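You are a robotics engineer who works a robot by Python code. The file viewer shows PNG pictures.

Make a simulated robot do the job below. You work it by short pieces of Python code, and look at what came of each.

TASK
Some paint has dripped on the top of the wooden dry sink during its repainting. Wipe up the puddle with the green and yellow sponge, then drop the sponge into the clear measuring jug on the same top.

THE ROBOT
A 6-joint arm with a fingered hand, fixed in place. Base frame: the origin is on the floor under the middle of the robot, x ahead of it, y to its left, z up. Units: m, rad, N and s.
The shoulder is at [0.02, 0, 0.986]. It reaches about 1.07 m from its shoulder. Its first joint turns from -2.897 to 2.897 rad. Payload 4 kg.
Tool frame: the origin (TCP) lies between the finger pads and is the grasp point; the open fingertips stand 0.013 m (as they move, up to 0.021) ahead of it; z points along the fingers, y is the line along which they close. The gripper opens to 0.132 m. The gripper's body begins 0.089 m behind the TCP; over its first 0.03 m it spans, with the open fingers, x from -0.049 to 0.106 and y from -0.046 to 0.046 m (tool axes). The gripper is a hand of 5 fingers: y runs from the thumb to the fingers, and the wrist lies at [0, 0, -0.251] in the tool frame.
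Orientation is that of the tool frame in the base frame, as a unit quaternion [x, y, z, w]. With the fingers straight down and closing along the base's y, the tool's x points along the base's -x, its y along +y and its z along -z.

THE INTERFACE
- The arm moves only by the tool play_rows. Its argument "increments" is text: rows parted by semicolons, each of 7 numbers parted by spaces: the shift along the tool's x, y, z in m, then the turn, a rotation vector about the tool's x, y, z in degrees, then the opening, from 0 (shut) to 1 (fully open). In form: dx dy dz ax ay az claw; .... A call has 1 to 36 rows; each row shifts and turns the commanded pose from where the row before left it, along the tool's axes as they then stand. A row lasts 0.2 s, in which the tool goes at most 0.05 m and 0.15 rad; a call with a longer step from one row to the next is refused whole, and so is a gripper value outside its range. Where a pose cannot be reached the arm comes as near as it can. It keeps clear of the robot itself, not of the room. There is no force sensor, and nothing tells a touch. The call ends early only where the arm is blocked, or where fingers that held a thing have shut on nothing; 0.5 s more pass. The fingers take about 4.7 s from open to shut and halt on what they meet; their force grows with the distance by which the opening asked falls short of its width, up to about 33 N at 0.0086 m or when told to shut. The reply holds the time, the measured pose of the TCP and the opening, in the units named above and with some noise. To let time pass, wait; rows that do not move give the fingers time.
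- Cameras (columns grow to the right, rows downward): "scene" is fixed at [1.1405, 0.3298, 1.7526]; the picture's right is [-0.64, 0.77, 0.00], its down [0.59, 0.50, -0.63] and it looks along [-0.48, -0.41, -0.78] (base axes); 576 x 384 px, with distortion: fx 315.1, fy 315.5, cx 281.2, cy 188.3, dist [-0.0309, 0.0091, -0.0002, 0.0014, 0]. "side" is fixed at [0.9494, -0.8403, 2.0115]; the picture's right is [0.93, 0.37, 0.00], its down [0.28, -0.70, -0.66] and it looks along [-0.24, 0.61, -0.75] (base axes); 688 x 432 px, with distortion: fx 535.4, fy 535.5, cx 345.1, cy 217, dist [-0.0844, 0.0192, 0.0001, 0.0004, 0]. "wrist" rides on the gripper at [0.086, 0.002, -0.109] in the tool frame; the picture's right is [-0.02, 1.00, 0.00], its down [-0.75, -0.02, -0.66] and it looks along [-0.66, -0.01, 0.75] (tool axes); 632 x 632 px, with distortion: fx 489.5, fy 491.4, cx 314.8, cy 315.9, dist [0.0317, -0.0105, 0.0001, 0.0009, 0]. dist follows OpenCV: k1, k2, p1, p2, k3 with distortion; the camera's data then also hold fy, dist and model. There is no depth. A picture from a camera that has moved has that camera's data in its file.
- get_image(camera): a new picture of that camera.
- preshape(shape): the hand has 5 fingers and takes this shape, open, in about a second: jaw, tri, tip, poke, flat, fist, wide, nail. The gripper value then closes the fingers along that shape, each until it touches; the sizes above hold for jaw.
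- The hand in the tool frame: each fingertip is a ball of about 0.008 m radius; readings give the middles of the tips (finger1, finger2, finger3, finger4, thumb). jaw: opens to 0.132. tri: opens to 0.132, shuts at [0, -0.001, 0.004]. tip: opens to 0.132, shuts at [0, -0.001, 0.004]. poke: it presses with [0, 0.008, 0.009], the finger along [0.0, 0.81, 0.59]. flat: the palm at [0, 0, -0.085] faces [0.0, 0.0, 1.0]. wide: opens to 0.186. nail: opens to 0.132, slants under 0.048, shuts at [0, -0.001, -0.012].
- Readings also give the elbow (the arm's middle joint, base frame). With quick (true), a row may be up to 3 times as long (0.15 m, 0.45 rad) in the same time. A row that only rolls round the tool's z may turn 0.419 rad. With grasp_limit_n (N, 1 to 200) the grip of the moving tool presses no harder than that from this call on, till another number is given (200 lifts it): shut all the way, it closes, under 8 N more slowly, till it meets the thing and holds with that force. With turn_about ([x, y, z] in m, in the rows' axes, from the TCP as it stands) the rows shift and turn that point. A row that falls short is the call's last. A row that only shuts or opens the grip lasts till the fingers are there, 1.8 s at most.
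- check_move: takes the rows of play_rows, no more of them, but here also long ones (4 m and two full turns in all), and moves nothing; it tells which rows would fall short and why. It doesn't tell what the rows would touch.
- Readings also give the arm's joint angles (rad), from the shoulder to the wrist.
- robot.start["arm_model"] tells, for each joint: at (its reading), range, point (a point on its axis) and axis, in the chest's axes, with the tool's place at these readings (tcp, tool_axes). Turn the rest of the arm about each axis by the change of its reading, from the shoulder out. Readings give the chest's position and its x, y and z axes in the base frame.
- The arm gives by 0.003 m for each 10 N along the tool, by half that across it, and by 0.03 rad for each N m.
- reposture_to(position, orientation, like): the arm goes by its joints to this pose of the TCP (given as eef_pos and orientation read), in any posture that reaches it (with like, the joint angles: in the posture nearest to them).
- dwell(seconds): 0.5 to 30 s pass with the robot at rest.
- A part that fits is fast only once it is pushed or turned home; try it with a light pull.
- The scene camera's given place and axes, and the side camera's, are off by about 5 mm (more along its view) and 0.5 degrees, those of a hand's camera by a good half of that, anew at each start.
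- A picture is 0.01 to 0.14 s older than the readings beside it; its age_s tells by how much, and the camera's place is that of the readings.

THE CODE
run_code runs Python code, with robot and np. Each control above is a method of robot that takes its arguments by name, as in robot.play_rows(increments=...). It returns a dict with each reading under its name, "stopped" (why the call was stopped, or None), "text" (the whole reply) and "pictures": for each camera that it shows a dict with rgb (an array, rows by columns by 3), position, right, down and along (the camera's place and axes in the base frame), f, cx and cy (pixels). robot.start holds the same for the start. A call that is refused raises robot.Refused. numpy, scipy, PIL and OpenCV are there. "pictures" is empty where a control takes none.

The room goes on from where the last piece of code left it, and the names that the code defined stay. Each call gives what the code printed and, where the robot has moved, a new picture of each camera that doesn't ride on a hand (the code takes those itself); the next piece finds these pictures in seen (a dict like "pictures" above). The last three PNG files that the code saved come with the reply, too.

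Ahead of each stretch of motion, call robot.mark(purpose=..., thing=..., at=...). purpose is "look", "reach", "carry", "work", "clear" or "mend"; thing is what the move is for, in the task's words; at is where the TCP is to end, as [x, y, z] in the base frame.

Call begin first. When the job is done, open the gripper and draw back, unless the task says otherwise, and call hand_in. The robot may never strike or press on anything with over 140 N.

Request:
begin()

```text
The code runs in /workdir/runs/start0.
time_s: 0.0
eef_pos: [0.3518, -0.1381, 1.3077]
orientation: [0.0, 1.0, 0.0, 0.001]
grip_width: 0.1322
shape: jaw
fingertips: [[0.0356, 0.0749, 0.0045], [0.0116, 0.0748, 0.0052], [-0.0121, 0.0736, 0.0048], [-0.0353, 0.0741, 0.0054], [0.0003, -0.0756, 0.0031]]
joint angles: [0.396, -0.045, 0.0, 1.398, 0.003, 1.789, -1.972]
elbow: [0.0409, -0.0089, 1.4422]
chest position: [-0.0, 0.0003, 0.9848]
chest axes: [[1.0, 0.0002, 0.0], [-0.0002, 1.0, 0.0], [0.0, 0.0, 1.0]]
at 0 s; pictures: scene, side
```

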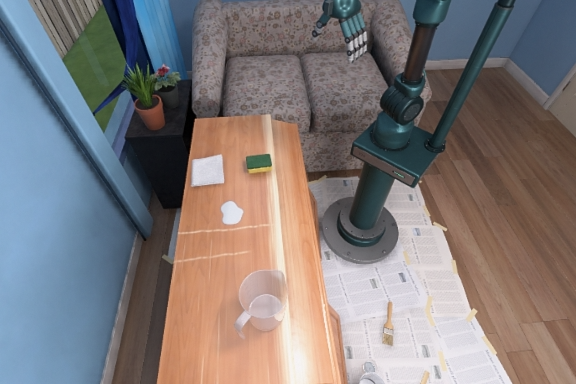

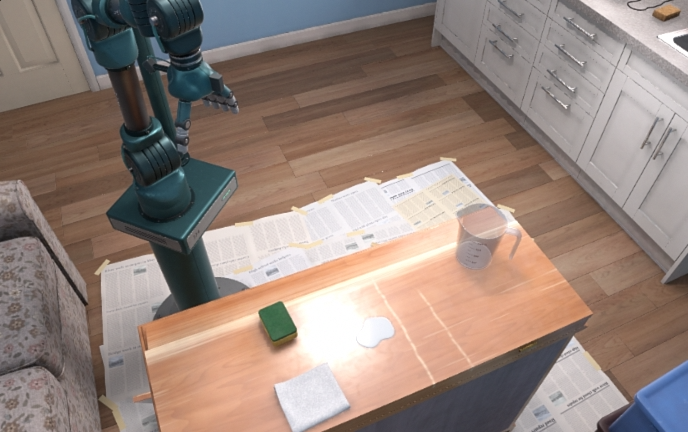

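```python
import cv2
from PIL import Image
print(robot.start.keys())
for k,v in robot.start.items():
    if k!='pictures': print(k, v)
for c,p in robot.start['pictures'].items():
    print(c,{k:v for k,v in p.items() if k!='rgb'})
P0=robot.start['pictures']
def crop(p,box,s,name):
    im=Image.fromarray(p['rgb']).crop(box).resize(((box[2]-box[0])*s,(box[3]-box[1])*s),Image.BICUBIC); im.save(name)
crop(P0['scene'],(160,110,340,360),5,'a.png')
crop(P0['side'],(230,180,560,432),4,'b.png')
w=robot.get_image(camera='wrist')
print(w['text'])
W0=w['pictures']['wrist']
print({k:v for k,v in W0.items() if k!='rgb'})
Image.fromarray(W0['rgb']).save('w.png')
```

```text
dict_keys(['stopped', 'text', 'time_s', 'eef_pos', 'orientation', 'grip_width', 'shape', 'fingertips', 'joint angles', 'elbow', 'chest position', 'chest axes', 'pictures', 'arm_model'])
stopped None
text time_s: 0.0
eef_pos: [0.3518, -0.1381, 1.3077]
orientation: [0.0, 1.0, 0.0, 0.001]
grip_width: 0.1322
shape: jaw
fingertips: [[0.0356, 0.0749, 0.0045], [0.0116, 0.0748, 0.0052], [-0.0121, 0.0736, 0.0048], [-0.0353, 0.0741, 0.0054], [0.0003, -0.0756, 0.0031]]
joint angles: [0.396, -0.045, 0.0, 1.398, 0.003, 1.789, -1.972]
elbow: [0.0409, -0.0089, 1.4422]
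chest position: [-0.0, 0.0003, 0.9848]
chest axes: [[1.0, 0.0002, 0.0], [-0.0002, 1.0, 0.0], [0.0, 0.0, 1.0]]
time_s 0.0
eef_pos [0.3518, -0.1381, 1.3077]
orientation [0.0, 1.0, 0.0, 0.001]
grip_width 0.1322
shape jaw
fingertips [[0.0356, 0.0749, 0.0045], [0.0116, 0.0748, 0.0052], [-0.0121, 0.0736, 0.0048], [-0.0353, 0.0741, 0.0054], [0.0003, -0.0756, 0.0031]]
joint angles [0.396, -0.045, 0.0, 1.398, 0.003, 1.789, -1.972]
elbow [0.0409, -0.0089, 1.4422]
chest position [-0.0, 0.0003, 0.9848]
chest axes [[1.0, 0.0002, 0.0], [-0.0002, 1.0, 0.0], [0.0, 0.0, 1.0]]
arm_model {'at': [0.39689, -0.04573, 0.0, 1.39749, 0.00367, 1.78844, -1.9717], 'range': [[-2.86234, 2.86234], [-1.46608, 2.05949], [0.0, 0.0], [0.03491, 2.56563], [-1.46608, 1.46608], [-2.00713, 2.00713], [-3.00197, 3.00197]], 'point': [[0.02, 0.0, -0.1761], [0.02, 0.0, 0.0], [0.0143, 0.0024, 0.1363], [0.038, -0.0076, 0.4561], [0.2759, -0.1073, 0.5548], [0.3515, -0.1393, 0.5731], [0.3516, -0.1393, 0.5031]], 'axis': [[0.0, 0.0, -1.0], [0.3866, 0.9222, 0.0], [0.0, 0.0, 0.0], [0.3866, 0.9222, 0.0], [0.2003, -0.084, -0.9761], [0.3899, 0.9209, 0.0008], [0.0015, 0.0002, -1.0]], 'slides': [False, False, False, False, False, False, False], 'tcp': [0.3518, -0.1392, 0.3217], 'tool_axes': [[-1.0, -0.0004, -0.0015], [-0.0004, 1.0, 0.0002], [0.0015, 0.0002, -1.0]]}
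scene {'position': array([1.1405, 0.3298, 1.7526]), 'right': array([-0.6429,  0.7659,  0.    ]), 'down': array([ 0.5938,  0.4984, -0.6316]), 'along': array([-0.4838, -0.4061, -0.7753]), 'f': 315.1, 'cx': 281.2, 'cy': 188.3, 'fy': 315.5, 'dist': array([-0.0309,  0.0091, -0.0002,  0.0014,  0.    ]), 'model': 'radial', 'age_s': 0.086}
wrist {'position': array([ 0.2663, -0.1373,  1.4148]), 'right': array([ 2.080e-02,  9.998e-01, -1.000e-04]), 'down': array([ 0.752 , -0.0155,  0.6591]), 'along': array([ 0.6589, -0.0138, -0.7521]), 'f': 489.5, 'cx': 314.8, 'cy': 315.9, 'fy': 491.4, 'dist': array([ 0.0317, -0.0105,  0.0001,  0.0009,  0.    ]), 'model': 'radial', 'age_s': 0.029}
side {'position': array([ 0.9494, -0.8403,  2.0115]), 'right': array([0.9288, 0.3706, 0.    ]), 'down': array([ 0.2793, -0.7   , -0.6573]), 'along': array([-0.2436,  0.6105, -0.7536]), 'f': 535.4, 'cx': 345.1, 'cy': 217.0, 'fy': 535.5, 'dist': array([-0.0844,  0.0192,  0.0001,  0.0004,  0.    ]), 'model': 'radial', 'age_s': 0.064}
taken
{'position': array([ 0.2663, -0.1373,  1.4148]), 'right': array([ 2.080e-02,  9.998e-01, -1.000e-04]), 'down': array([ 0.752 , -0.0155,  0.6591]), 'along': array([ 0.6589, -0.0138, -0.7521]), 'f': 489.5, 'cx': 314.8, 'cy': 315.9, 'fy': 491.4, 'dist': array([ 0.0317, -0.0105,  0.0001,  0.0009,  0.    ]), 'model': 'radial', 'age_s': 0.029}
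at 0 s; pictures: a.png, b.png, w.png
```

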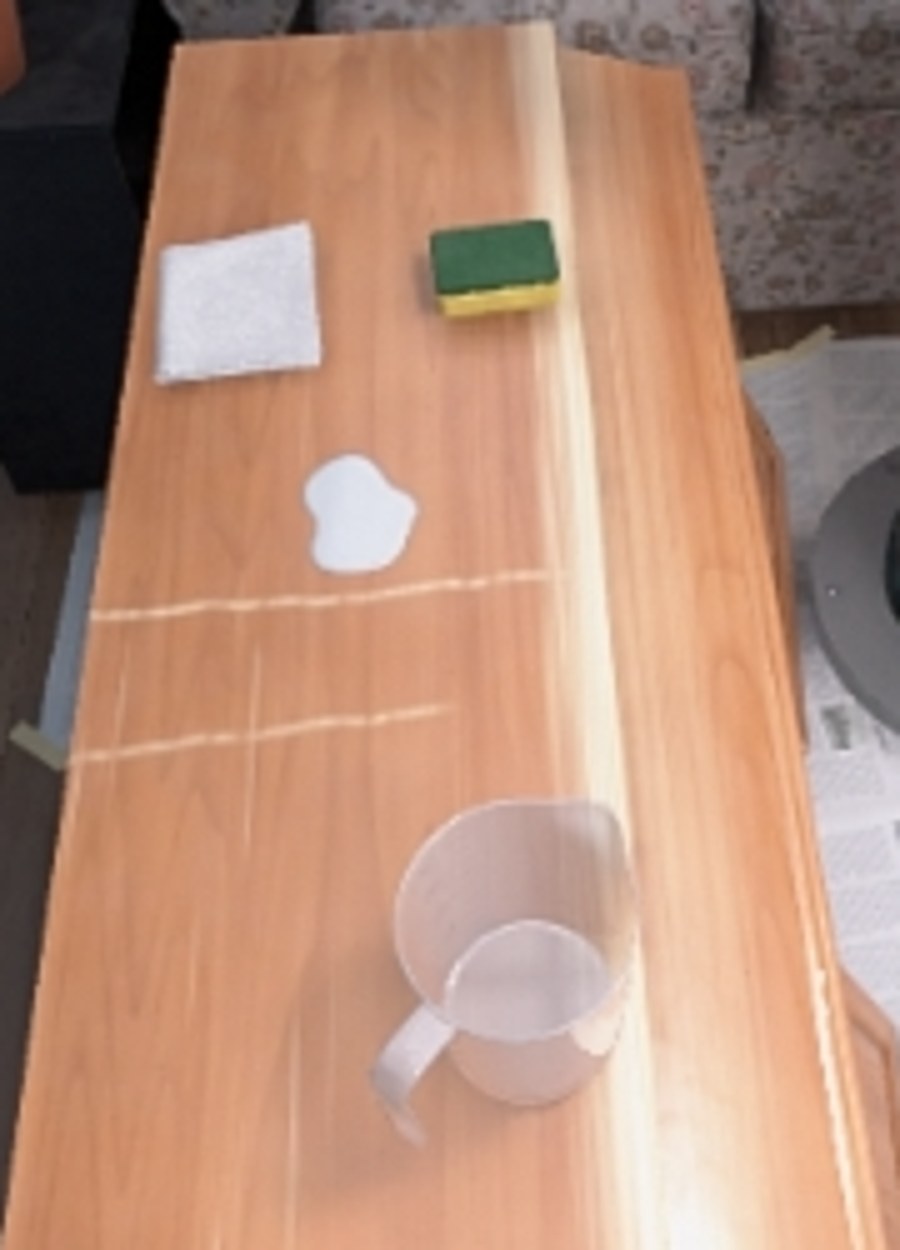

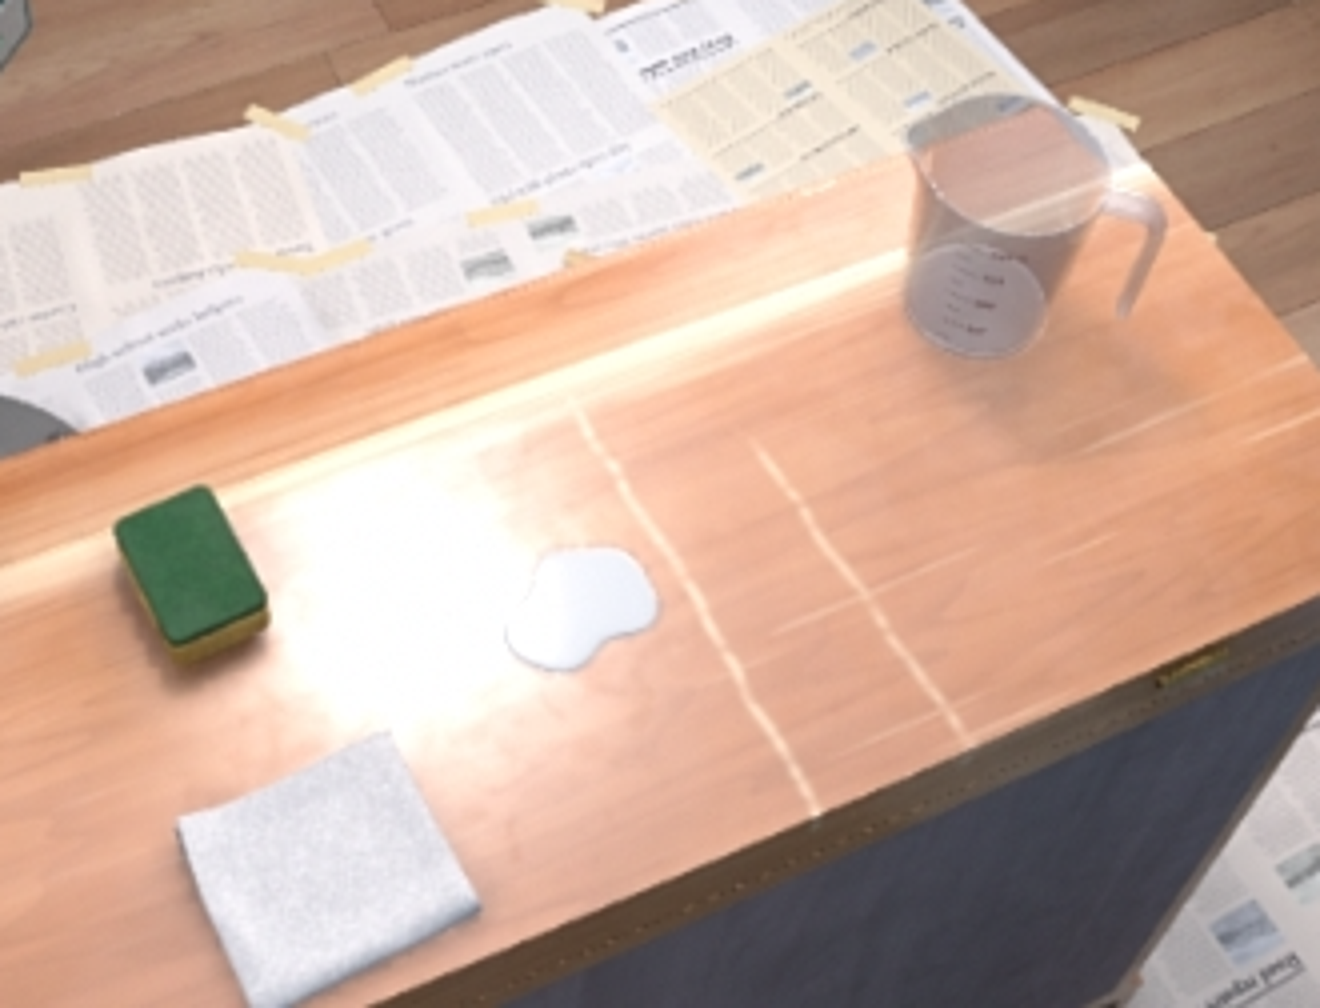

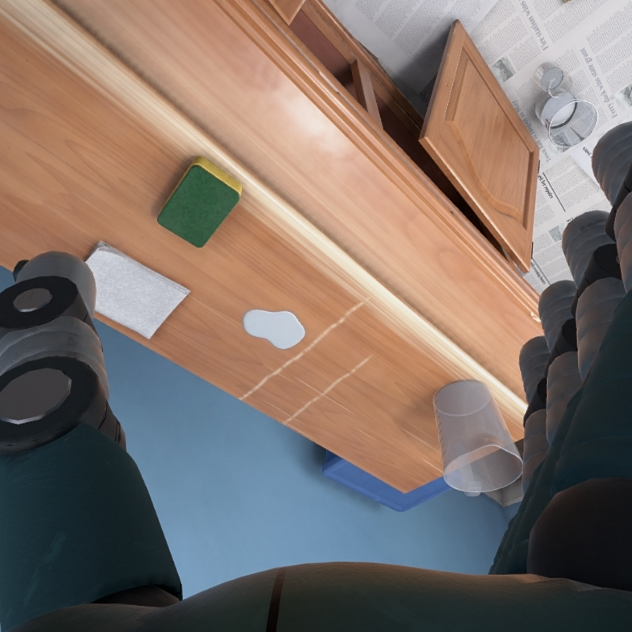

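```python
def ray(p,uv):
    K=np.array([[p['f'],0,p['cx']],[0,p.get('fy',p['f']),p['cy']],[0,0,1]])
    n=cv2.undistortPoints(np.array(uv,float).reshape(-1,1,2),K,np.array(p['dist'],float)).reshape(-1,2)[0]
    d=np.array(p['right'])*n[0]+np.array(p['down'])*n[1]+np.array(p['along'])
    return np.array(p['position']),d/np.linalg.norm(d)
def proj(p,X):
    X=np.atleast_2d(X).astype(float)-p['position']
    Xc=np.stack([X@p['right'],X@p['down'],X@p['along']],1)
    K=np.array([[p['f'],0,p['cx']],[0,p.get('fy',p['f']),p['cy']],[0,0,1]])
    return cv2.projectPoints(Xc,np.zeros(3),np.zeros(3),K,np.array(p['dist'],float))[0].reshape(-1,2)
def tri(obs):
    A=np.zeros((3,3));b=np.zeros(3)
    for p,uv in obs:
        o,d=ray(p,uv);M=np.eye(3)-np.outer(d,d);A+=M;b+=M@o
    X=np.linalg.solve(A,b)
    return X,[np.round(proj(p,X)[0]-uv,1) for p,uv in obs]
def onz(p,uv,z):
    o,d=ray(p,uv);return o+d*(z-o[2])/d[2]
from PIL import ImageDraw
def gcrop(p,box,s,step=10):
    im=Image.fromarray(p['rgb']).crop(box).resize(((box[2]-box[0])*s,(box[3]-box[1])*s),Image.BICUBIC)
    d=ImageDraw.Draw(im)
    for x in range((box[0]//step+1)*step,box[2],step):
        X=(x-box[0]+.5)*s; d.line([(X,0),(X,8)],fill=(255,0,0)); d.text((X+2,8),str(x),fill=(0,0,255))
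        for y in range((box[1]//step+1)*step,box[3],step):
            Y=(y-box[1]+.5)*s; d.ellipse([X-1,Y-1,X+1,Y+1],fill=(255,0,0))
    for y in range((box[1]//step+1)*step,box[3],step):
        Y=(y-box[1]+.5)*s; d.text((2,Y-5),str(y),fill=(0,0,255))
    return im
gcrop(P0['scene'],(236,142,286,184),18).save('a.png')
gcrop(P0['side'],(248,292,308,352),15).save('b.png')
gcrop(W0,(145,145,255,260),8).save('w.png')
```

```text
at 0 s; pictures: a.png, b.png, w.png
```

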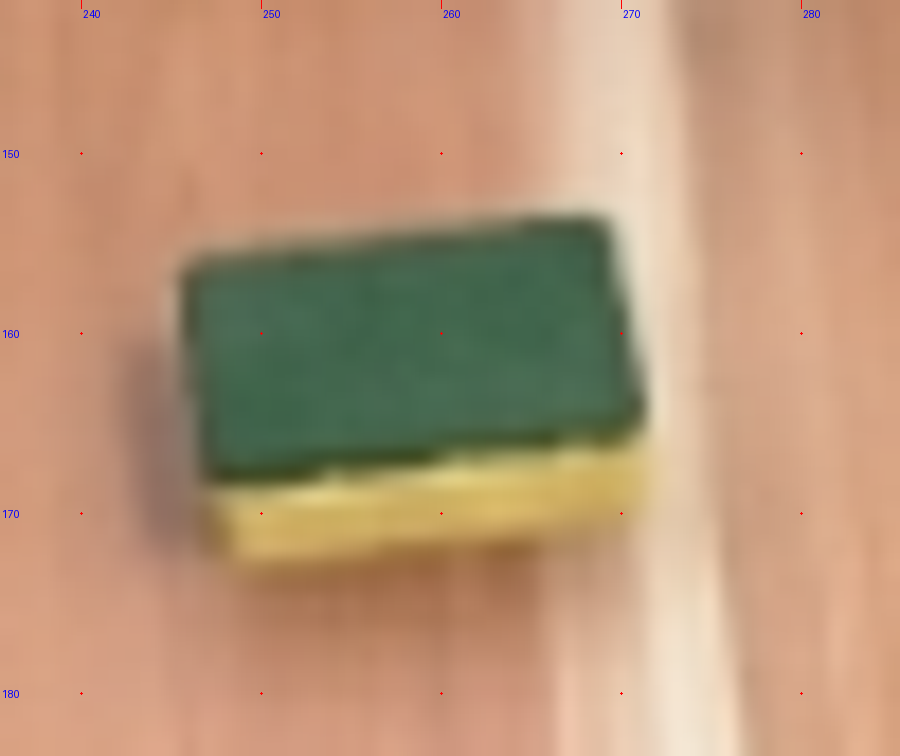

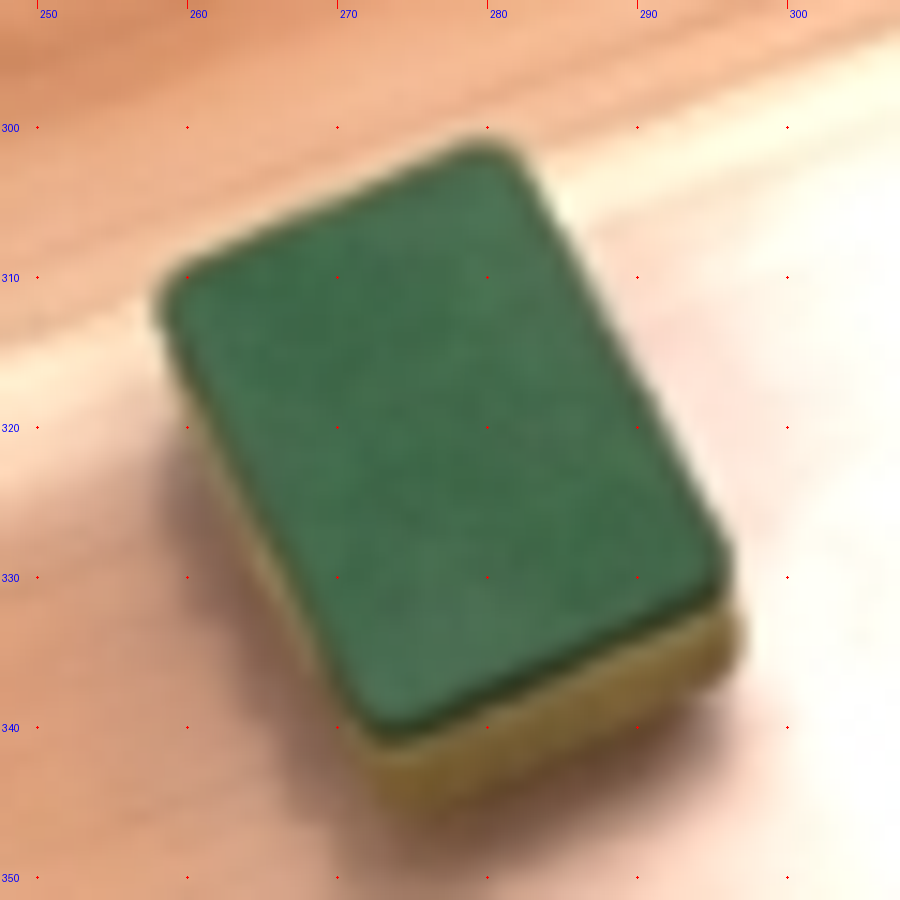

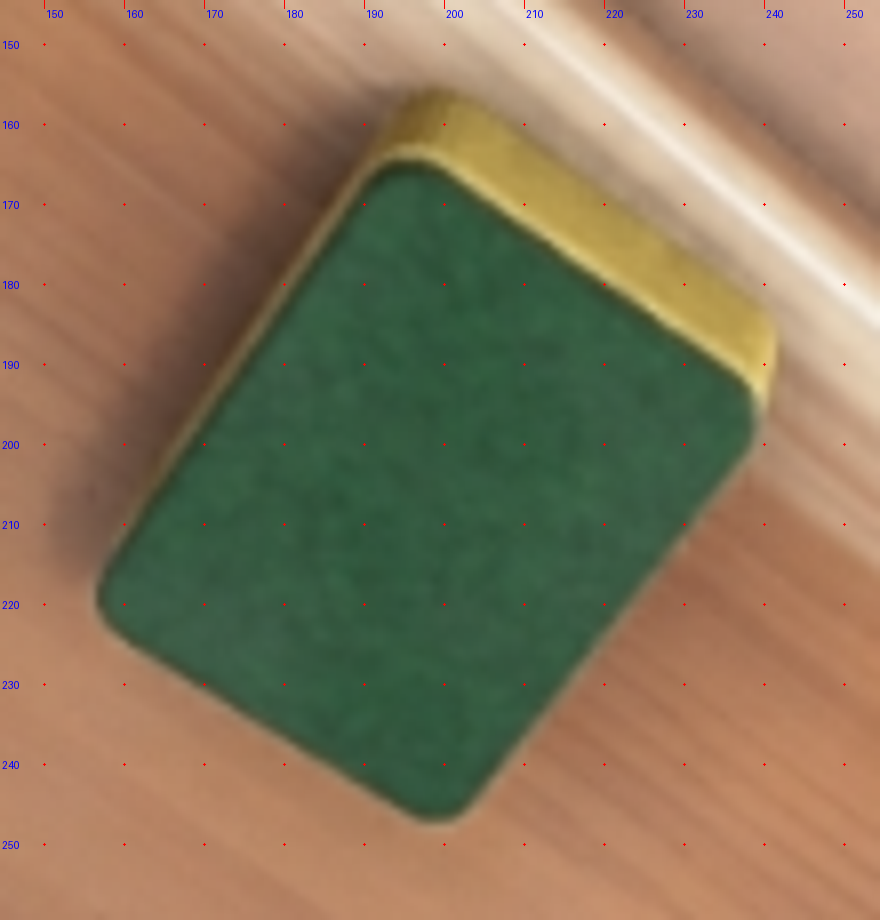

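```python
S,D=P0['scene'],P0['side']
cs={'A':[(245.2,155.6),(272,341),(154.5,221.5)],'B':[(269.3,153.0),(257.3,310.3),(194,162.5)],'C':[(271.6,164.5),(281,299.6),(241.5,194.5)],'D':[(246.7,167.6),(297.3,329.8),(200,249.5)]}
SP={}
for k,v in cs.items():
    X,e=tri(list(zip([S,D,W0],map(np.array,v))));SP[k]=X;print(k,X.round(4),e)
for a,b in ['AB','BC','CD','DA']:
    d=SP[b]-SP[a];print(a,b,np.linalg.norm(d),np.degrees(np.arctan2(d[1],d[0])))
gcrop(S,(170,190,290,275),8).save('a.png')
gcrop(D,(345,270,485,395),7).save('b.png')
gcrop(W0,(225,285,385,435),6).save('w.png')
```

```text
A [ 0.5678 -0.3414  0.8841] [array([-1.5,  0.2]), array([ 0.8, -2.3]), array([-1.4, -4.1])]
B [ 0.4956 -0.2797  0.8819] [array([-1.4,  0.4]), array([ 0.5, -2. ]), array([-1.2, -3.9])]
C [ 0.5362 -0.231   0.8824] [array([-1.2,  0.4]), array([ 0.4, -1.8]), array([-1.2, -3.1])]
D [ 0.6097 -0.2926  0.8841] [array([-1.5,  0.2]), array([ 0.5, -2.2]), array([-0.9, -3.5])]
A B 0.0949470475505889 139.46066722026
B C 0.06335152320157092 50.21753406832679
C D 0.09594957588024935 -39.94112522454238
D A 0.06434543019124758 -130.69228864191584
at 0 s; pictures: a.png, b.png, w.png
```

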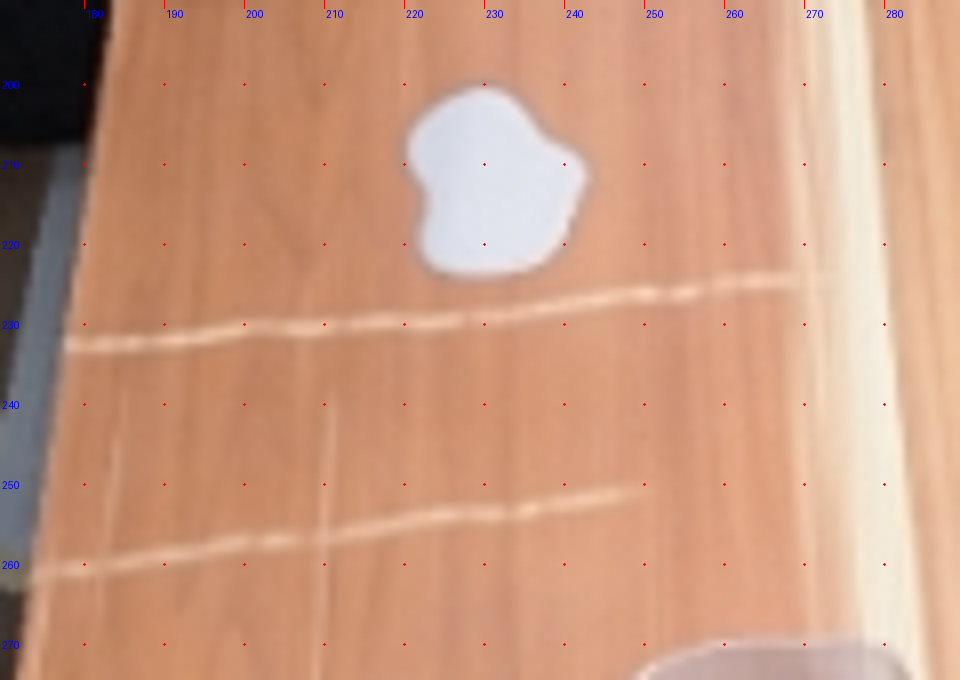

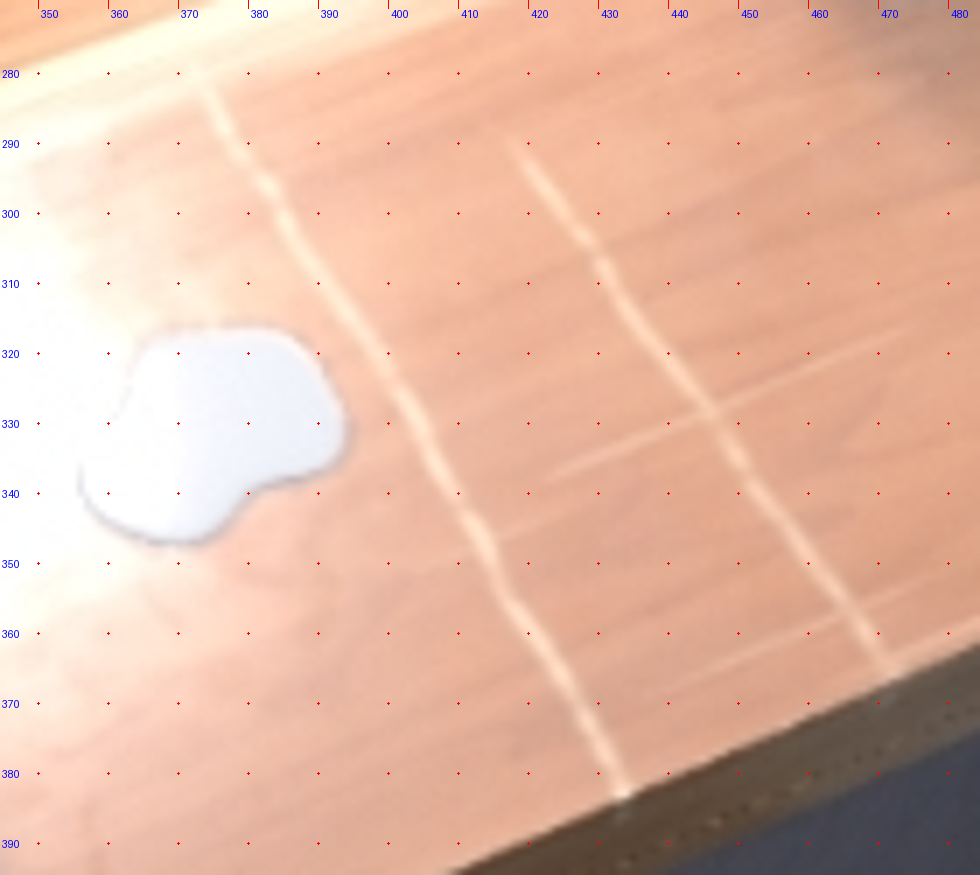

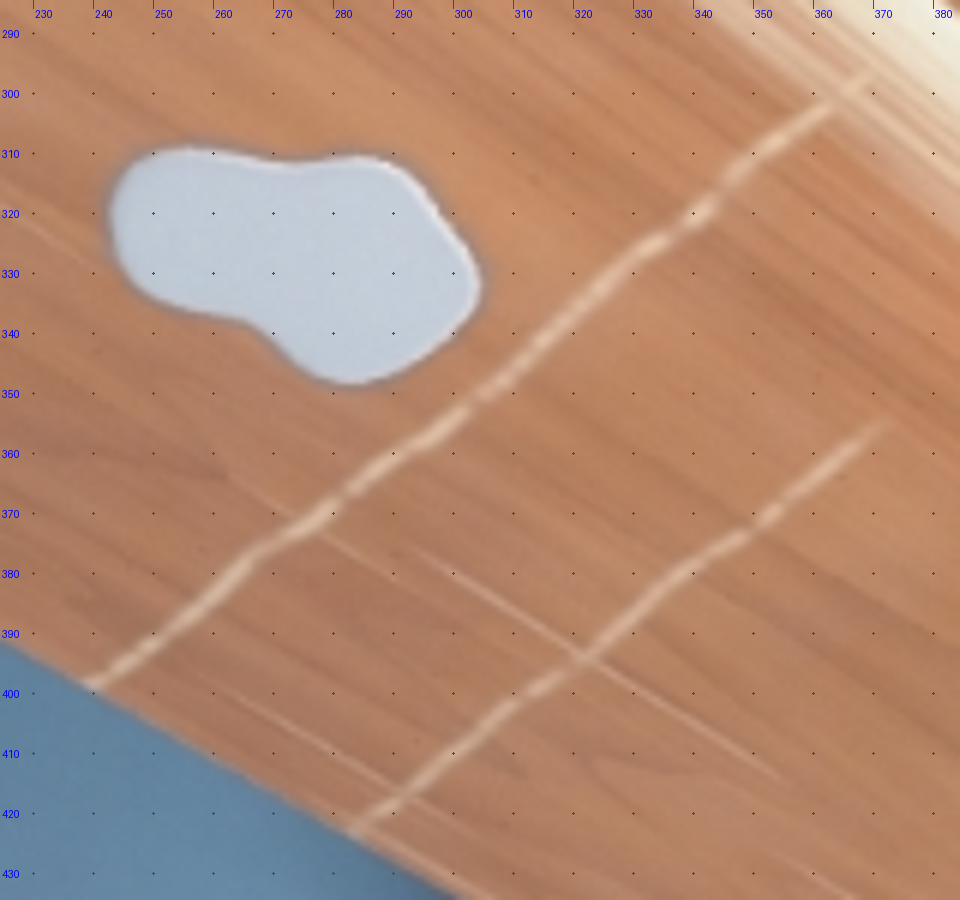

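```python
ts={'T1':[(177.6,232.6),(433.7,383.5),(239.5,399)],'T2':[(173.6,261.6),(472,366.7),(283,423)],'T3':[(210,256.8),(446,328),(322,394)],'T4':[(249,251),(418,290.5),(370,356.5)],'T5':[(182.5,260.5),(465.7,357),(292,416.5)]}
for k,v in ts.items():
    X,e=tri(list(zip([S,D,W0],map(np.array,v))));print(k,X.round(4),e)
    print('   ',[tri([([S,D,W0][i],np.array(v[i])) for i in c])[0].round(4) for c in [(0,1),(0,2),(1,2)]])
gcrop(S,(225,260,300,345),11).save('a.png')
gcrop(D,(445,192,530,280),11).save('b.png')
gcrop(W0,(415,365,540,510),7).save('w.png')
```

```text
T1 [ 0.9482 -0.2878  0.851 ] [array([-1.4,  0.1]), array([ 0.5, -2.2]), array([-1. , -2.4])]
    [array([ 0.9461, -0.2894,  0.8442]), array([ 0.9464, -0.2834,  0.8564]), array([ 0.9506, -0.2896,  0.8515])]
T2 [ 1.0215 -0.2146  0.8495] [array([-1.2, -0.2]), array([ 0.7, -1.9]), array([-0.8, -2.4])]
    [array([ 1.0199, -0.2158,  0.8422]), array([ 1.0204, -0.2108,  0.8544]), array([ 1.0228, -0.2164,  0.8509])]
T3 [ 0.9373 -0.1391  0.8515] [array([-1.4, -0.1]), array([ 0.5, -1.7]), array([-0.3, -2.3])]
    [array([ 0.9353, -0.1392,  0.8446]), array([ 0.9363, -0.1362,  0.8558]), array([ 0.9387, -0.1413,  0.853 ])]
T4 [ 0.8428 -0.0593  0.8523] [array([-1.3, -0.4]), array([ 1. , -1.6]), array([-0.2, -2.8])]
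    [array([ 0.8398, -0.0588,  0.8442]), array([ 0.8433, -0.0566,  0.8564]), array([ 0.8433, -0.0623,  0.855 ])]
T5 [ 1.0013 -0.1962  0.8501] [array([-1.4, -0.1]), array([ 0.6, -1.9]), array([-0.6, -2.5])]
    [array([ 0.9996, -0.197 ,  0.8428]), array([ 1.0001, -0.1926,  0.855 ]), array([ 1.0028, -0.1982,  0.8516])]
at 0 s; pictures: a.png, b.png, w.png
```

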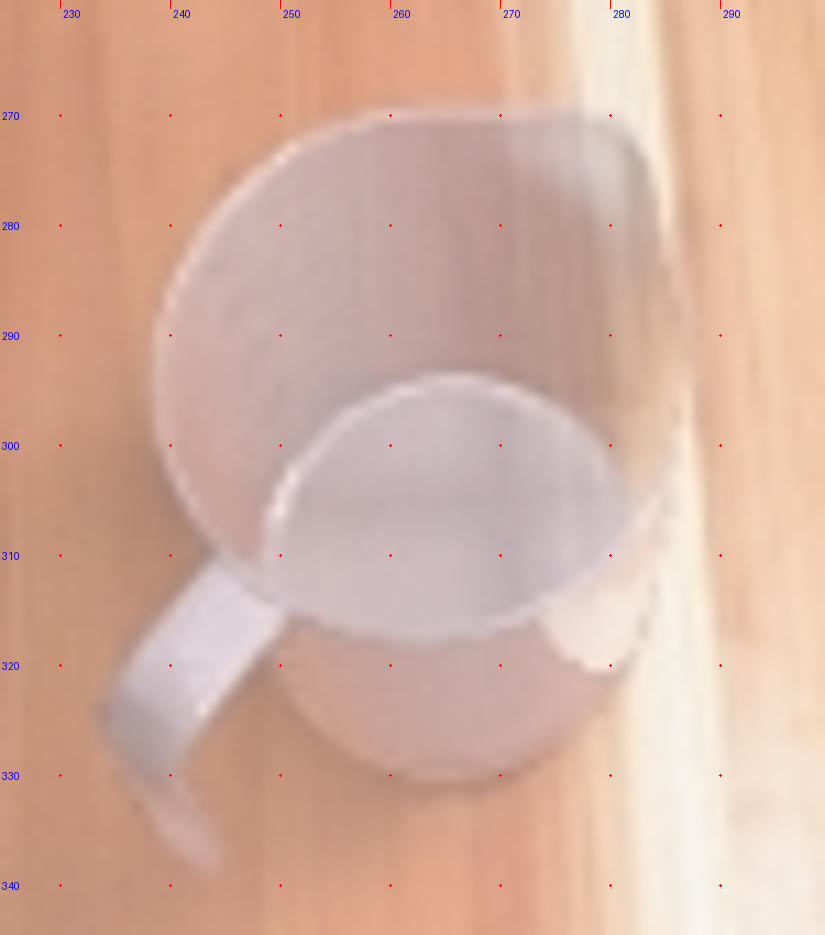

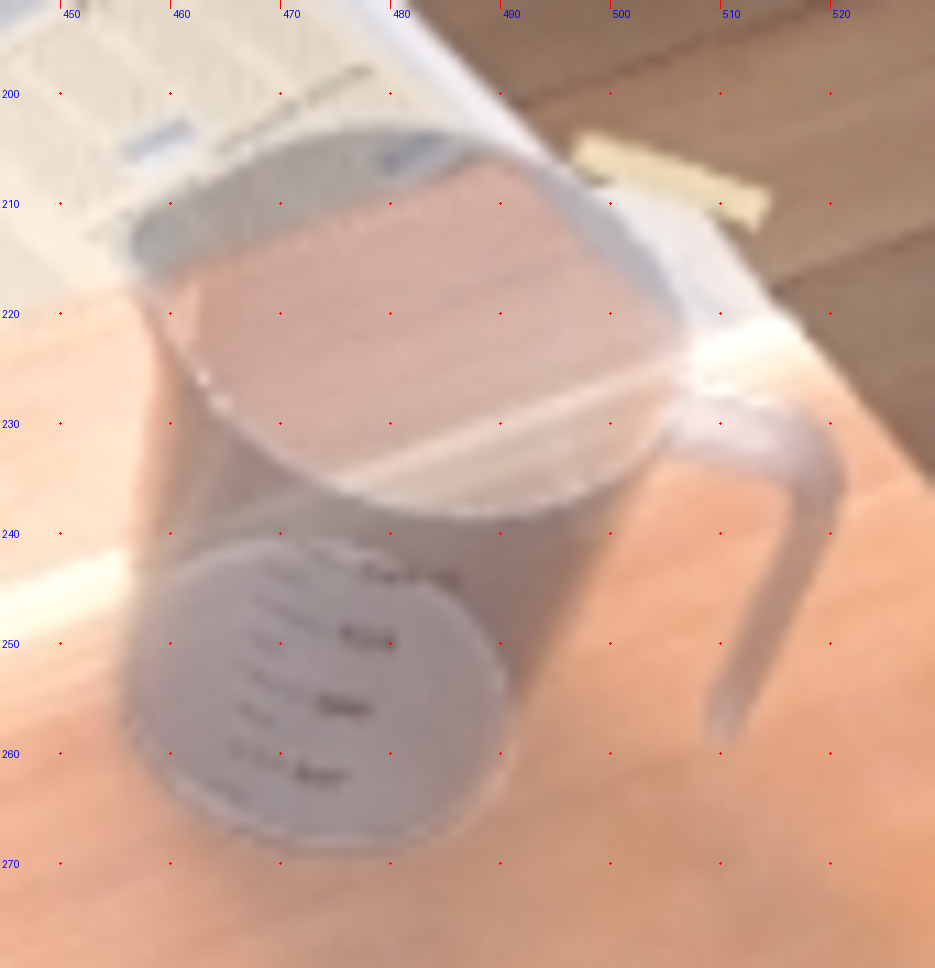

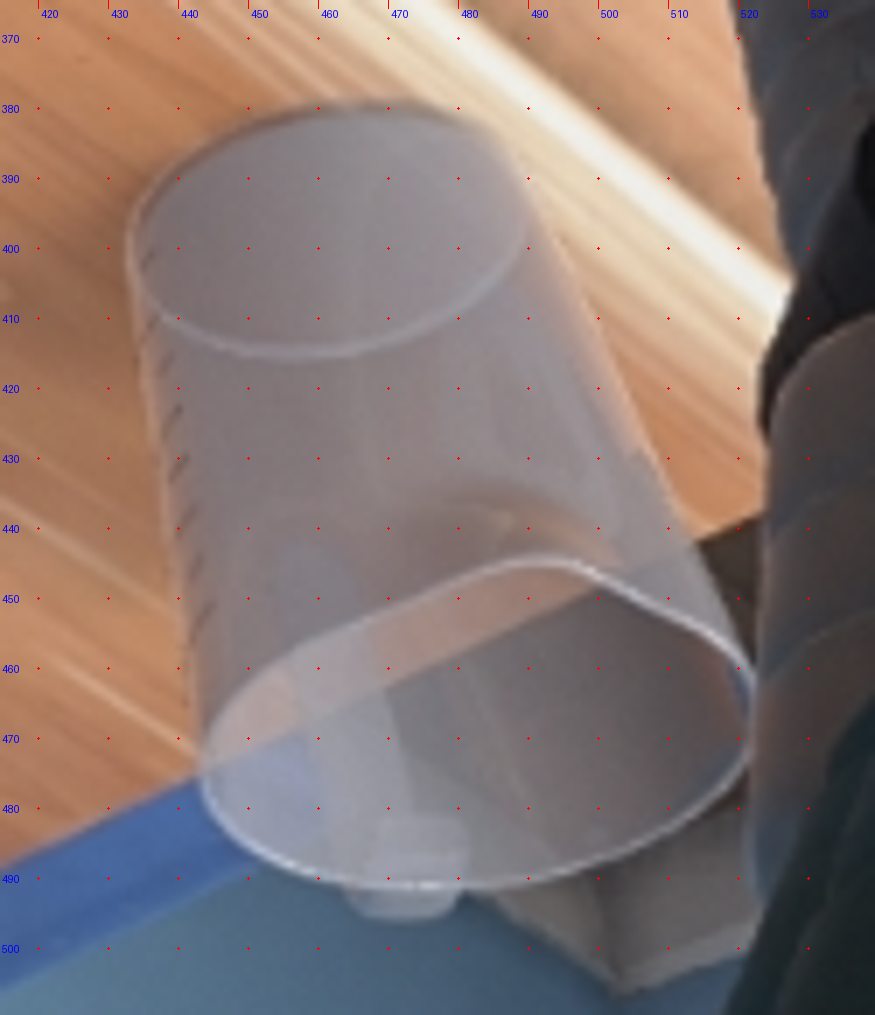

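```python
from scipy.optimize import least_squares
from scipy.spatial.transform import Rotation as R
def adj(p,x):
    q=dict(p);Rm=R.from_rotvec(x[3:6]).as_matrix()
    q['position']=np.array(p['position'])+x[:3]
    for k in ['right','down','along']: q[k]=Rm@np.array(p[k])
    return q
allp={**cs,**ts};keys=list(allp)
X0=np.array([tri(list(zip([S,D,W0],map(np.array,allp[k]))))[0] for k in keys])
def res(x):
    r=[]
    Xs=x[18:].reshape(-1,3)
    for i,(p,sp,sr) in enumerate([(S,.005,.5),(D,.005,.5),(W0,.003,.3)]):
        q=adj(p,x[6*i:6*i+6]);r+=list(x[6*i:6*i+3]/sp)+list(x[6*i+3:6*i+6]/np.radians(sr))
        r+=list(((proj(q,Xs)-np.array([allp[k][i] for k in keys]))/.5).ravel())
    r+=list((Xs[:4,2]-Xs[:4,2].mean())/.0005)+list((Xs[4:,2]-Xs[4:,2].mean())/.0003)
    return np.array(r)
sol=least_squares(res,np.r_[np.zeros(18),X0.ravel()])
print(sol.x[:18].reshape(3,6).round(4));print(sol.x[18:].reshape(-1,3).round(4),sol.cost)
cov=np.linalg.inv(sol.jac.T@sol.jac);print(np.sqrt(np.diag(cov))[18:24])
offS,offD,offW=sol.x[:6],sol.x[6:12],sol.x[12:18]
S1,D1,W1=adj(S,offS),adj(D,offD),adj(W0,offW)
rim=[[(238.5,294),(240,286.5),(245,278.5),(250,274),(260,270),(240.3,302.5),(245,310),(255,316),(263,317.5),(270,316),(280,309.5),(286.3,295)],[(463,226),(470,233.5),(480,237.6),(490,238.3),(500,235),(506.8,225),(505,218),(500,211),(490,204.7),(480,203)],[(443.5,475),(450,461),(456,488),(475,491),(490,490),(510,482),(522,467),(518,457.5)]]
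bot=[[(248.7,311),(250.5,304),(258,295.5),(266,293.7),(275,296.7),(281,304),(255,326.5),(265,330.5),(275,327)],[(456,254),(460,263.5),(475,269),(488,263),(491,256),(485,245),(472,240.5)],[(433,400),(440,411),(457,415),(480,409),(490,396),(484,383.5),(468,379),(450,382)]]
def fitc(obs,x0):
    def f(x): return np.array([np.linalg.norm(onz(p,uv,x[2])[:2]-x[:2])-x[3] for p,l in obs for uv in l])
    s=least_squares(f,x0);return s.x.round(4),np.abs(s.fun).max()
print(fitc(list(zip([S1,D1,W1],rim)),[.9,.1,1,.06]))
print(fitc(list(zip([S1,D1,W1],bot)),[.9,.1,.85,.05]))
def ortho(p,z,x0=.4,x1=1.1,y0=-.55,y1=.3,r=.001):
    xs=np.arange(x0,x1,r);ys=np.arange(y1,y0,-r)
    XX,YY=np.meshgrid(xs,ys);uv=proj(p,np.c_[XX.ravel(),YY.ravel(),np.full(XX.size,z)]).astype(np.float32)
    return cv2.remap(p['rgb'],uv[:,0].reshape(XX.shape),uv[:,1].reshape(XX.shape),cv2.INTER_CUBIC)
zt=sol.x[18:].reshape(-1,3)[4:,2].mean()
for p,n in zip([S1,D1,W1],'abw'): Image.fromarray(ortho(p,zt)).save(n+'.png')
```

```text
[[ 0.0001 -0.0021 -0.0008 -0.0022 -0.0053  0.0022]
 [ 0.0011  0.0014  0.0023  0.0026 -0.0018 -0.0011]
 [-0.0004  0.0002 -0.0005 -0.0009 -0.0001 -0.0003]]
[[ 0.5724 -0.3411  0.884 ]
 [ 0.4992 -0.2791  0.8836]
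 [ 0.5394 -0.2302  0.8836]
 [ 0.6142 -0.2924  0.884 ]
 [ 0.9522 -0.2872  0.8526]
 [ 1.025  -0.214   0.8525]
 [ 0.9413 -0.1387  0.8526]
 [ 0.8471 -0.0589  0.8527]
 [ 1.0051 -0.1957  0.8525]] 7.351667474057198
[0.00360073 0.00367112 0.0059822  0.00342563 0.0034641  0.00602723]
(array([0.9535, 0.1071, 0.9985, 0.0588]), np.float64(0.0022837578645136317))
(array([0.9531, 0.108 , 0.8551, 0.0491]), np.float64(0.0036621287049882767))
at 0 s; pictures: a.png, b.png, w.png
```

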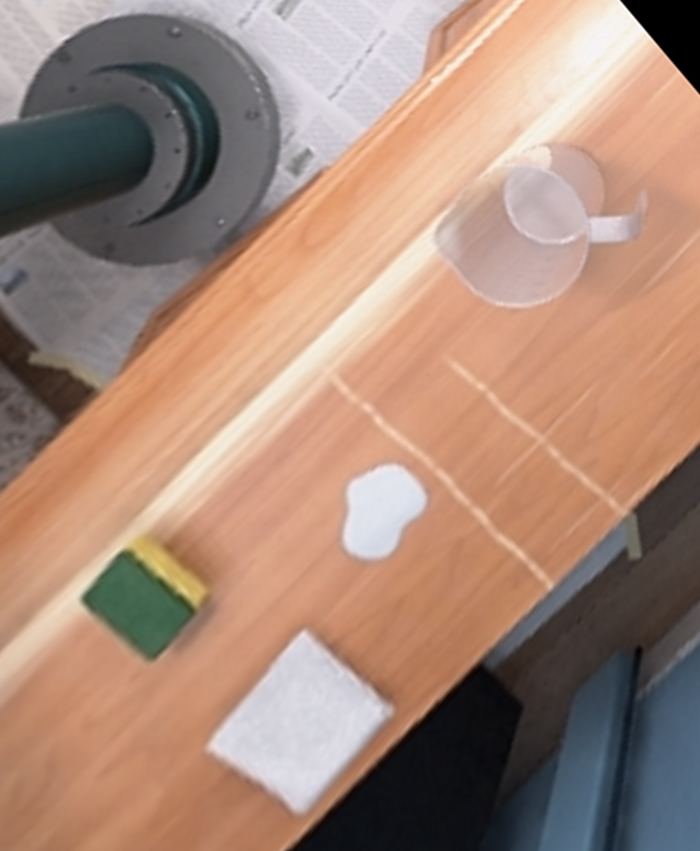

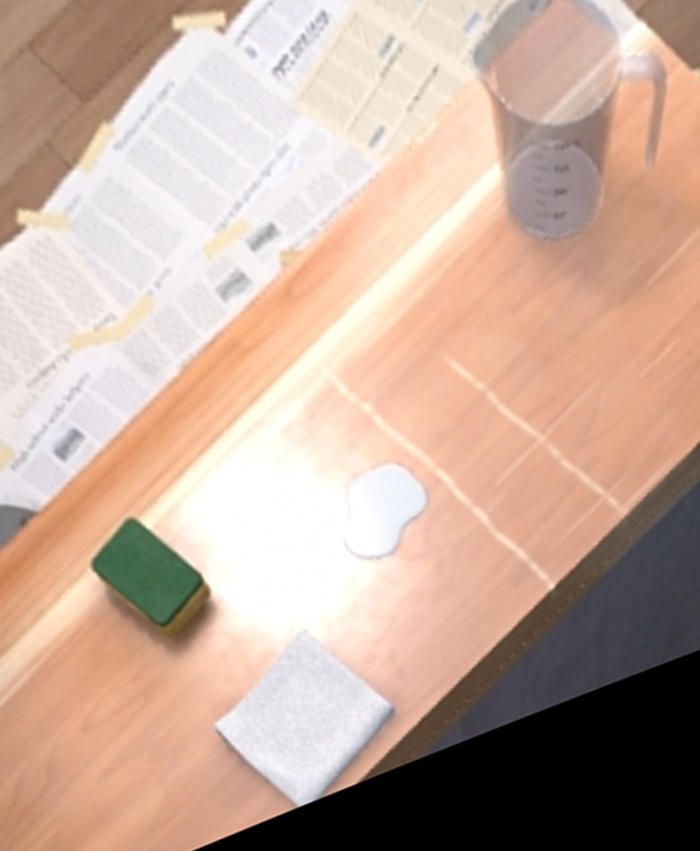

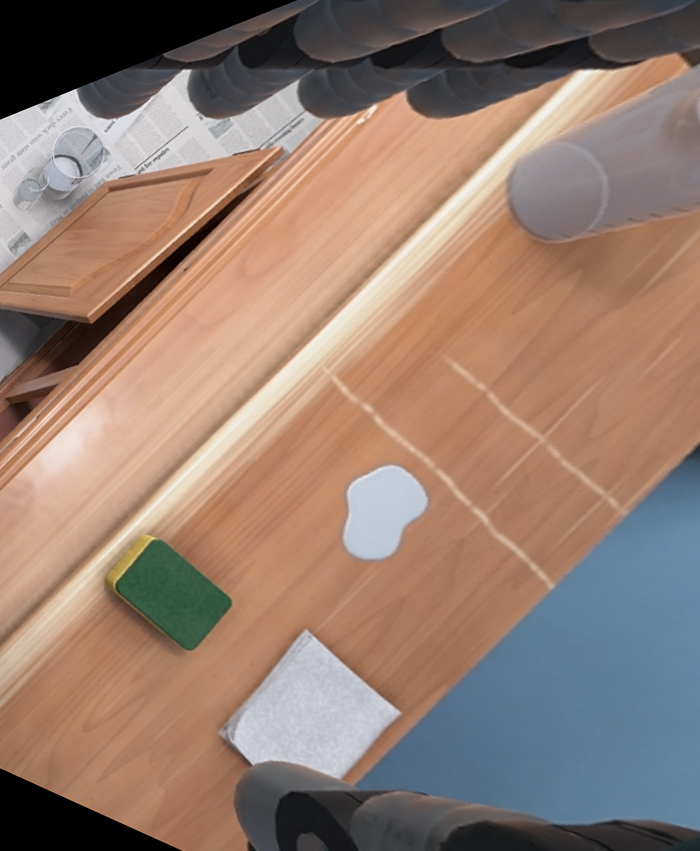

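```python
AM=robot.start['arm_model'];CH=np.array([0,0,.9855])
def fk(q):
    T=np.eye(4)
    for i in range(7):
        a=np.array(AM['axis'][i])
        if not a.any(): continue
        Rm=R.from_rotvec(a/np.linalg.norm(a)*(q[i]-AM['at'][i])).as_matrix();p=np.array(AM['point'][i])
        M=np.eye(4);M[:3,:3]=Rm;M[:3,3]=p-Rm@p;T=T@M
    return T[:3,:3]@AM['tcp']+T[:3,3]+CH,R.from_matrix(T[:3,:3]@np.array(AM['tool_axes']).T)
idx=[0,1,3,4,5,6];rng=np.array(AM['range'])[idx]
def ik(p,r,q0):
    def full(x): q=np.zeros(7);q[idx]=x;return q
    def f(x):
        pp,rr=fk(full(x));return np.r_[pp-p,.3*(rr*r.inv()).as_rotvec()]
    s=least_squares(f,np.array(q0)[idx],bounds=(rng[:,0],rng[:,1]));return full(s.x),np.linalg.norm(s.fun)
def ori(az,tilt):
    return R.from_euler('z',az,degrees=True)*R.from_euler('y',180-tilt,degrees=True)
def azi(p): return np.degrees(np.arctan2(p[1],p[0]-.02))
q0=AM['at']
for t in [8,10,12,15]:
    print('tilt',t)
    for p,az in [((.54,-.272,.98),-40),((.55,-.28,.92),-40),((.556,-.286,.873),-40),((.65,-.286,.92),None),((.76,-.29,.873),None),((.785,-.212,.873),None),((.82,-.12,.873),None),((.82,-.22,.873),None)]:
        a=az if az is not None else azi(p)
        q,e=ik(np.array(p),ori(a,t),q0);print(p,round(a,1),q.round(2),round(e,4))
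for t in [60,70,80,90]:
    p=(.9535,.107,1.07);q,e=ik(np.array(p),ori(azi(p),t),q0);print(t,q.round(2),round(e,4))
o=ortho(W1,zt).astype(int)
m=((o[...,2]>o[...,0])&(o[...,2]>150)).astype(np.uint8);n,lab=cv2.connectedComponents(m);m=lab==lab[510,385]
yy,xx=np.nonzero(m);PUD=np.c_[.4+xx*.001,.3-yy*.001]
rr=np.hypot(PUD[:,0]-.02,PUD[:,1]);aa=np.degrees(np.arctan2(PUD[:,1],PUD[:,0]-.02))
print(PUD.mean(0),len(PUD),rr.min(),rr.max(),aa.min(),aa.max())
```

```text
tilt 8
(0.54, -0.272, 0.98) -40 [ 0.46  0.43  0.    1.69  0.05  0.88 -1.38] 0.0
(0.55, -0.28, 0.92) -40 [ 0.47  0.52  0.    1.72  0.04  0.76 -1.37] 0.0
(0.556, -0.286, 0.873) -40 [ 0.47  0.59  0.    1.74  0.04  0.67 -1.37] 0.0
(0.65, -0.286, 0.92) -24.4 [ 0.43  0.7   0.    1.37 -0.    0.93 -1.57] 0.0
(0.76, -0.29, 0.873) -21.4 [ 0.37  1.01  0.    0.87 -0.    1.12 -1.57] 0.0
(0.785, -0.212, 0.873) -15.5 [ 0.27  1.01  0.    0.87 -0.    1.12 -1.57] 0.0
(0.82, -0.12, 0.873) -8.5 [ 0.15  1.07  0.    0.75 -0.    1.19 -1.57] 0.0
(0.82, -0.22, 0.873) -15.4 [ 0.27  1.18  0.    0.51 -0.    1.31 -1.57] 0.0
tilt 10
(0.54, -0.272, 0.98) -40 [ 0.46  0.42  0.    1.72  0.06  0.83 -1.38] 0.0
(0.55, -0.28, 0.92) -40 [ 0.46  0.51  0.    1.75  0.05  0.71 -1.37] 0.0
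(0.556, -0.286, 0.873) -40 [ 0.47  0.58  0.    1.77  0.05  0.62 -1.37] 0.0
(0.65, -0.286, 0.92) -24.4 [ 0.43  0.69  0.    1.41 -0.    0.87 -1.57] 0.0
(0.76, -0.29, 0.873) -21.4 [ 0.37  0.99  0.    0.93 -0.    1.05 -1.57] 0.0
(0.785, -0.212, 0.873) -15.5 [ 0.27  0.98  0.    0.94 -0.    1.05 -1.57] 0.0
(0.82, -0.12, 0.873) -8.5 [ 0.15  1.03  0.    0.83 -0.    1.11 -1.57] 0.0
(0.82, -0.22, 0.873) -15.4 [ 0.27  1.12  0.    0.63 -0.    1.21 -1.57] 0.0
tilt 12
(0.54, -0.272, 0.98) -40 [ 0.45  0.4   0.    1.75  0.07  0.79 -1.38] 0.0
(0.55, -0.28, 0.92) -40 [ 0.46  0.49  0.    1.78  0.06  0.66 -1.37] 0.0
(0.556, -0.286, 0.873) -40 [ 0.46  0.57  0.    1.8   0.06  0.57 -1.37] 0.0
(0.65, -0.286, 0.92) -24.4 [ 0.43  0.67  0.    1.45 -0.    0.81 -1.57] 0.0
(0.76, -0.29, 0.873) -21.4 [ 0.37  0.96  0.    0.99 -0.    0.98 -1.57] 0.0
(0.785, -0.212, 0.873) -15.5 [ 0.27  0.96  0.    1.   -0.    0.98 -1.57] 0.0
(0.82, -0.12, 0.873) -8.5 [ 0.15  1.    0.    0.89 -0.    1.03 -1.57] 0.0
(0.82, -0.22, 0.873) -15.4 [ 0.27  1.08  0.    0.72 -0.    1.13 -1.57] 0.0
tilt 15
(0.54, -0.272, 0.98) -40 [ 0.44  0.38  0.    1.79  0.09  0.71 -1.38] 0.0
(0.55, -0.28, 0.92) -40 [ 0.45  0.47  0.    1.83  0.08  0.58 -1.37] 0.0
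(0.556, -0.286, 0.873) -40 [ 0.45  0.55  0.    1.85  0.07  0.49 -1.37] 0.0
(0.65, -0.286, 0.92) -24.4 [ 0.43  0.65  0.    1.5  -0.    0.73 -1.57] 0.0
(0.76, -0.29, 0.873) -21.4 [ 0.37  0.93  0.    1.07 -0.    0.88 -1.57] 0.0
(0.785, -0.212, 0.873) -15.5 [ 0.27  0.92  0.    1.08 -0.    0.88 -1.57] 0.0
(0.82, -0.12, 0.873) -8.5 [ 0.15  0.97  0.    0.98 -0.    0.93 -1.57] 0.0
(0.82, -0.22, 0.873) -15.4 [ 0.27  1.03  0.    0.84 -0.    1.01 -1.57] 0.0
60 [-0.11  0.85  0.    1.01 -0.    0.24 -1.57] 0.0
70 [-0.11  0.82  0.    1.17 -0.   -0.07 -1.57] 0.0
80 [-0.11  0.83  0.    1.27 -0.   -0.36 -1.57] 0.0
90 [-0.11  0.87  0.    1.32 -0.   -0.62 -1.57] 0.0
[ 0.78112641 -0.21136949] 5237 0.7536059978529895 0.8306924822098728 -19.151976049643974 -12.160376388791793
at 0 s; pictures: none, as the robot has not moved
```

```python
from scipy.spatial.transform import Slerp
cmd={'p':np.array([0.3518,-0.1388,1.3072]),'r':R.from_quat([0,1,0,0.0005]),'g':1.0}
def mkrows(poses):
    p,r=cmd['p'],cmd['r'];rows=[]
    for P,Rr,g in poses:
        d=r.inv().apply(np.array(P)-p);a=np.degrees((r.inv()*Rr).as_rotvec())
        rows.append(' '.join(['%.5f'%v for v in d]+['%.4f'%v for v in a]+['%.3f'%g]));p,r=np.array(P),Rr
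    return '; '.join(rows)
def play(poses,**kw):
    out=robot.play_rows(increments=mkrows(poses),**kw)
    cmd.update(p=np.array(poses[-1][0],float),r=poses[-1][1],g=poses[-1][2])
    print('t',out['time_s'],'stopped',out['stopped'],'pos',out['eef_pos'],'err mm',((np.array(out['eef_pos'])-cmd['p'])*1e3).round(1),'rot err deg',np.degrees((R.from_quat(out['orientation'])*cmd['r'].inv()).as_rotvec()).round(2),'grip',out['grip_width'])
    return out
def ease(n): 
    t=np.arange(1,n+1)/n;return t*t*(3-2*t)
def bez(pts,s):
    pts=[np.array(p,float) for p in pts]
    while len(pts)>1: pts=[a*(1-s)+b*s for a,b in zip(pts,pts[1:])]
    return pts[0]
def path(pts,r1,g1,n,r0=None,g0=None):
    r0=cmd['r'] if r0 is None else r0; g0=cmd['g'] if g0 is None else g0
    sl=Slerp([0,1],R.concatenate([r0,r1]))
    return [(bez(pts,s),sl(min(s,1)),g0+(g1-g0)*s) for s in ease(n)]
RG=ori(-40,10);PG=np.array([.556,-.2857,.875])
pre=PG-RG.apply([0,0,.075])
poses=path([cmd['p'],pre-RG.apply([0,0,.15]),pre],RG,.76,16)
print(robot.check_move(increments=mkrows(poses))['text'])
robot.mark(purpose='reach',thing='green and yellow sponge',at=PG.tolist())
out=play(poses)
W2=robot.get_image(camera='wrist')['pictures']['wrist'];Image.fromarray(W2['rgb']).save('w.png')
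print(out['text']);print({k:v for k,v in W2.items() if k!='rgb'})
```

```text
every row is in reach
fingertips at the last pose, as now bent (base frame): [[0.568, -0.199, 0.938], [0.586, -0.214, 0.942], [0.604, -0.229, 0.946], [0.621, -0.244, 0.95], [0.498, -0.336, 0.946]]
t 3.6 stopped None pos [0.5467, -0.277, 0.9486] err mm [ 0.7  0.3 -0.3] rot err deg [-0.02 -0.01 -0.04] grip 0.1005
time_s: 3.6
eef_pos: [0.5467, -0.277, 0.9486]
orientation: [0.341, 0.936, -0.03, 0.082]
grip_width: 0.1005
shape: jaw
fingertips: [[0.0355, 0.0579, 0.0062], [0.0123, 0.0577, 0.006], [-0.0124, 0.0578, 0.006], [-0.0352, 0.0585, 0.0057], [0.0003, -0.0599, 0.0024]]
joint angles: [0.459, 0.466, 0.0, 1.735, 0.056, 0.77, -1.374]
elbow: [0.2356, -0.1073, 1.3735]
joints allow a turn about the tool's z of: [4.363, -1.571]
chest position: [-0.0, 0.0003, 0.9848]
chest axes: [[1.0, 0.0, 0.0], [0.0, 1.0, 0.0], [0.0, 0.0, 1.0]]
{'position': array([ 0.4692, -0.209 ,  1.039 ]), 'right': array([0.6598, 0.7515, 0.0043]), 'down': array([ 0.4693, -0.4166,  0.7786]), 'along': array([ 0.5869, -0.5117, -0.6275]), 'f': 489.5, 'cx': 314.8, 'cy': 315.9, 'fy': 491.4, 'dist': array([ 0.0317, -0.0105,  0.0001,  0.0009,  0.    ]), 'model': 'radial', 'age_s': 0.034}
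at 4 s; pictures: scene, side, w.png
```

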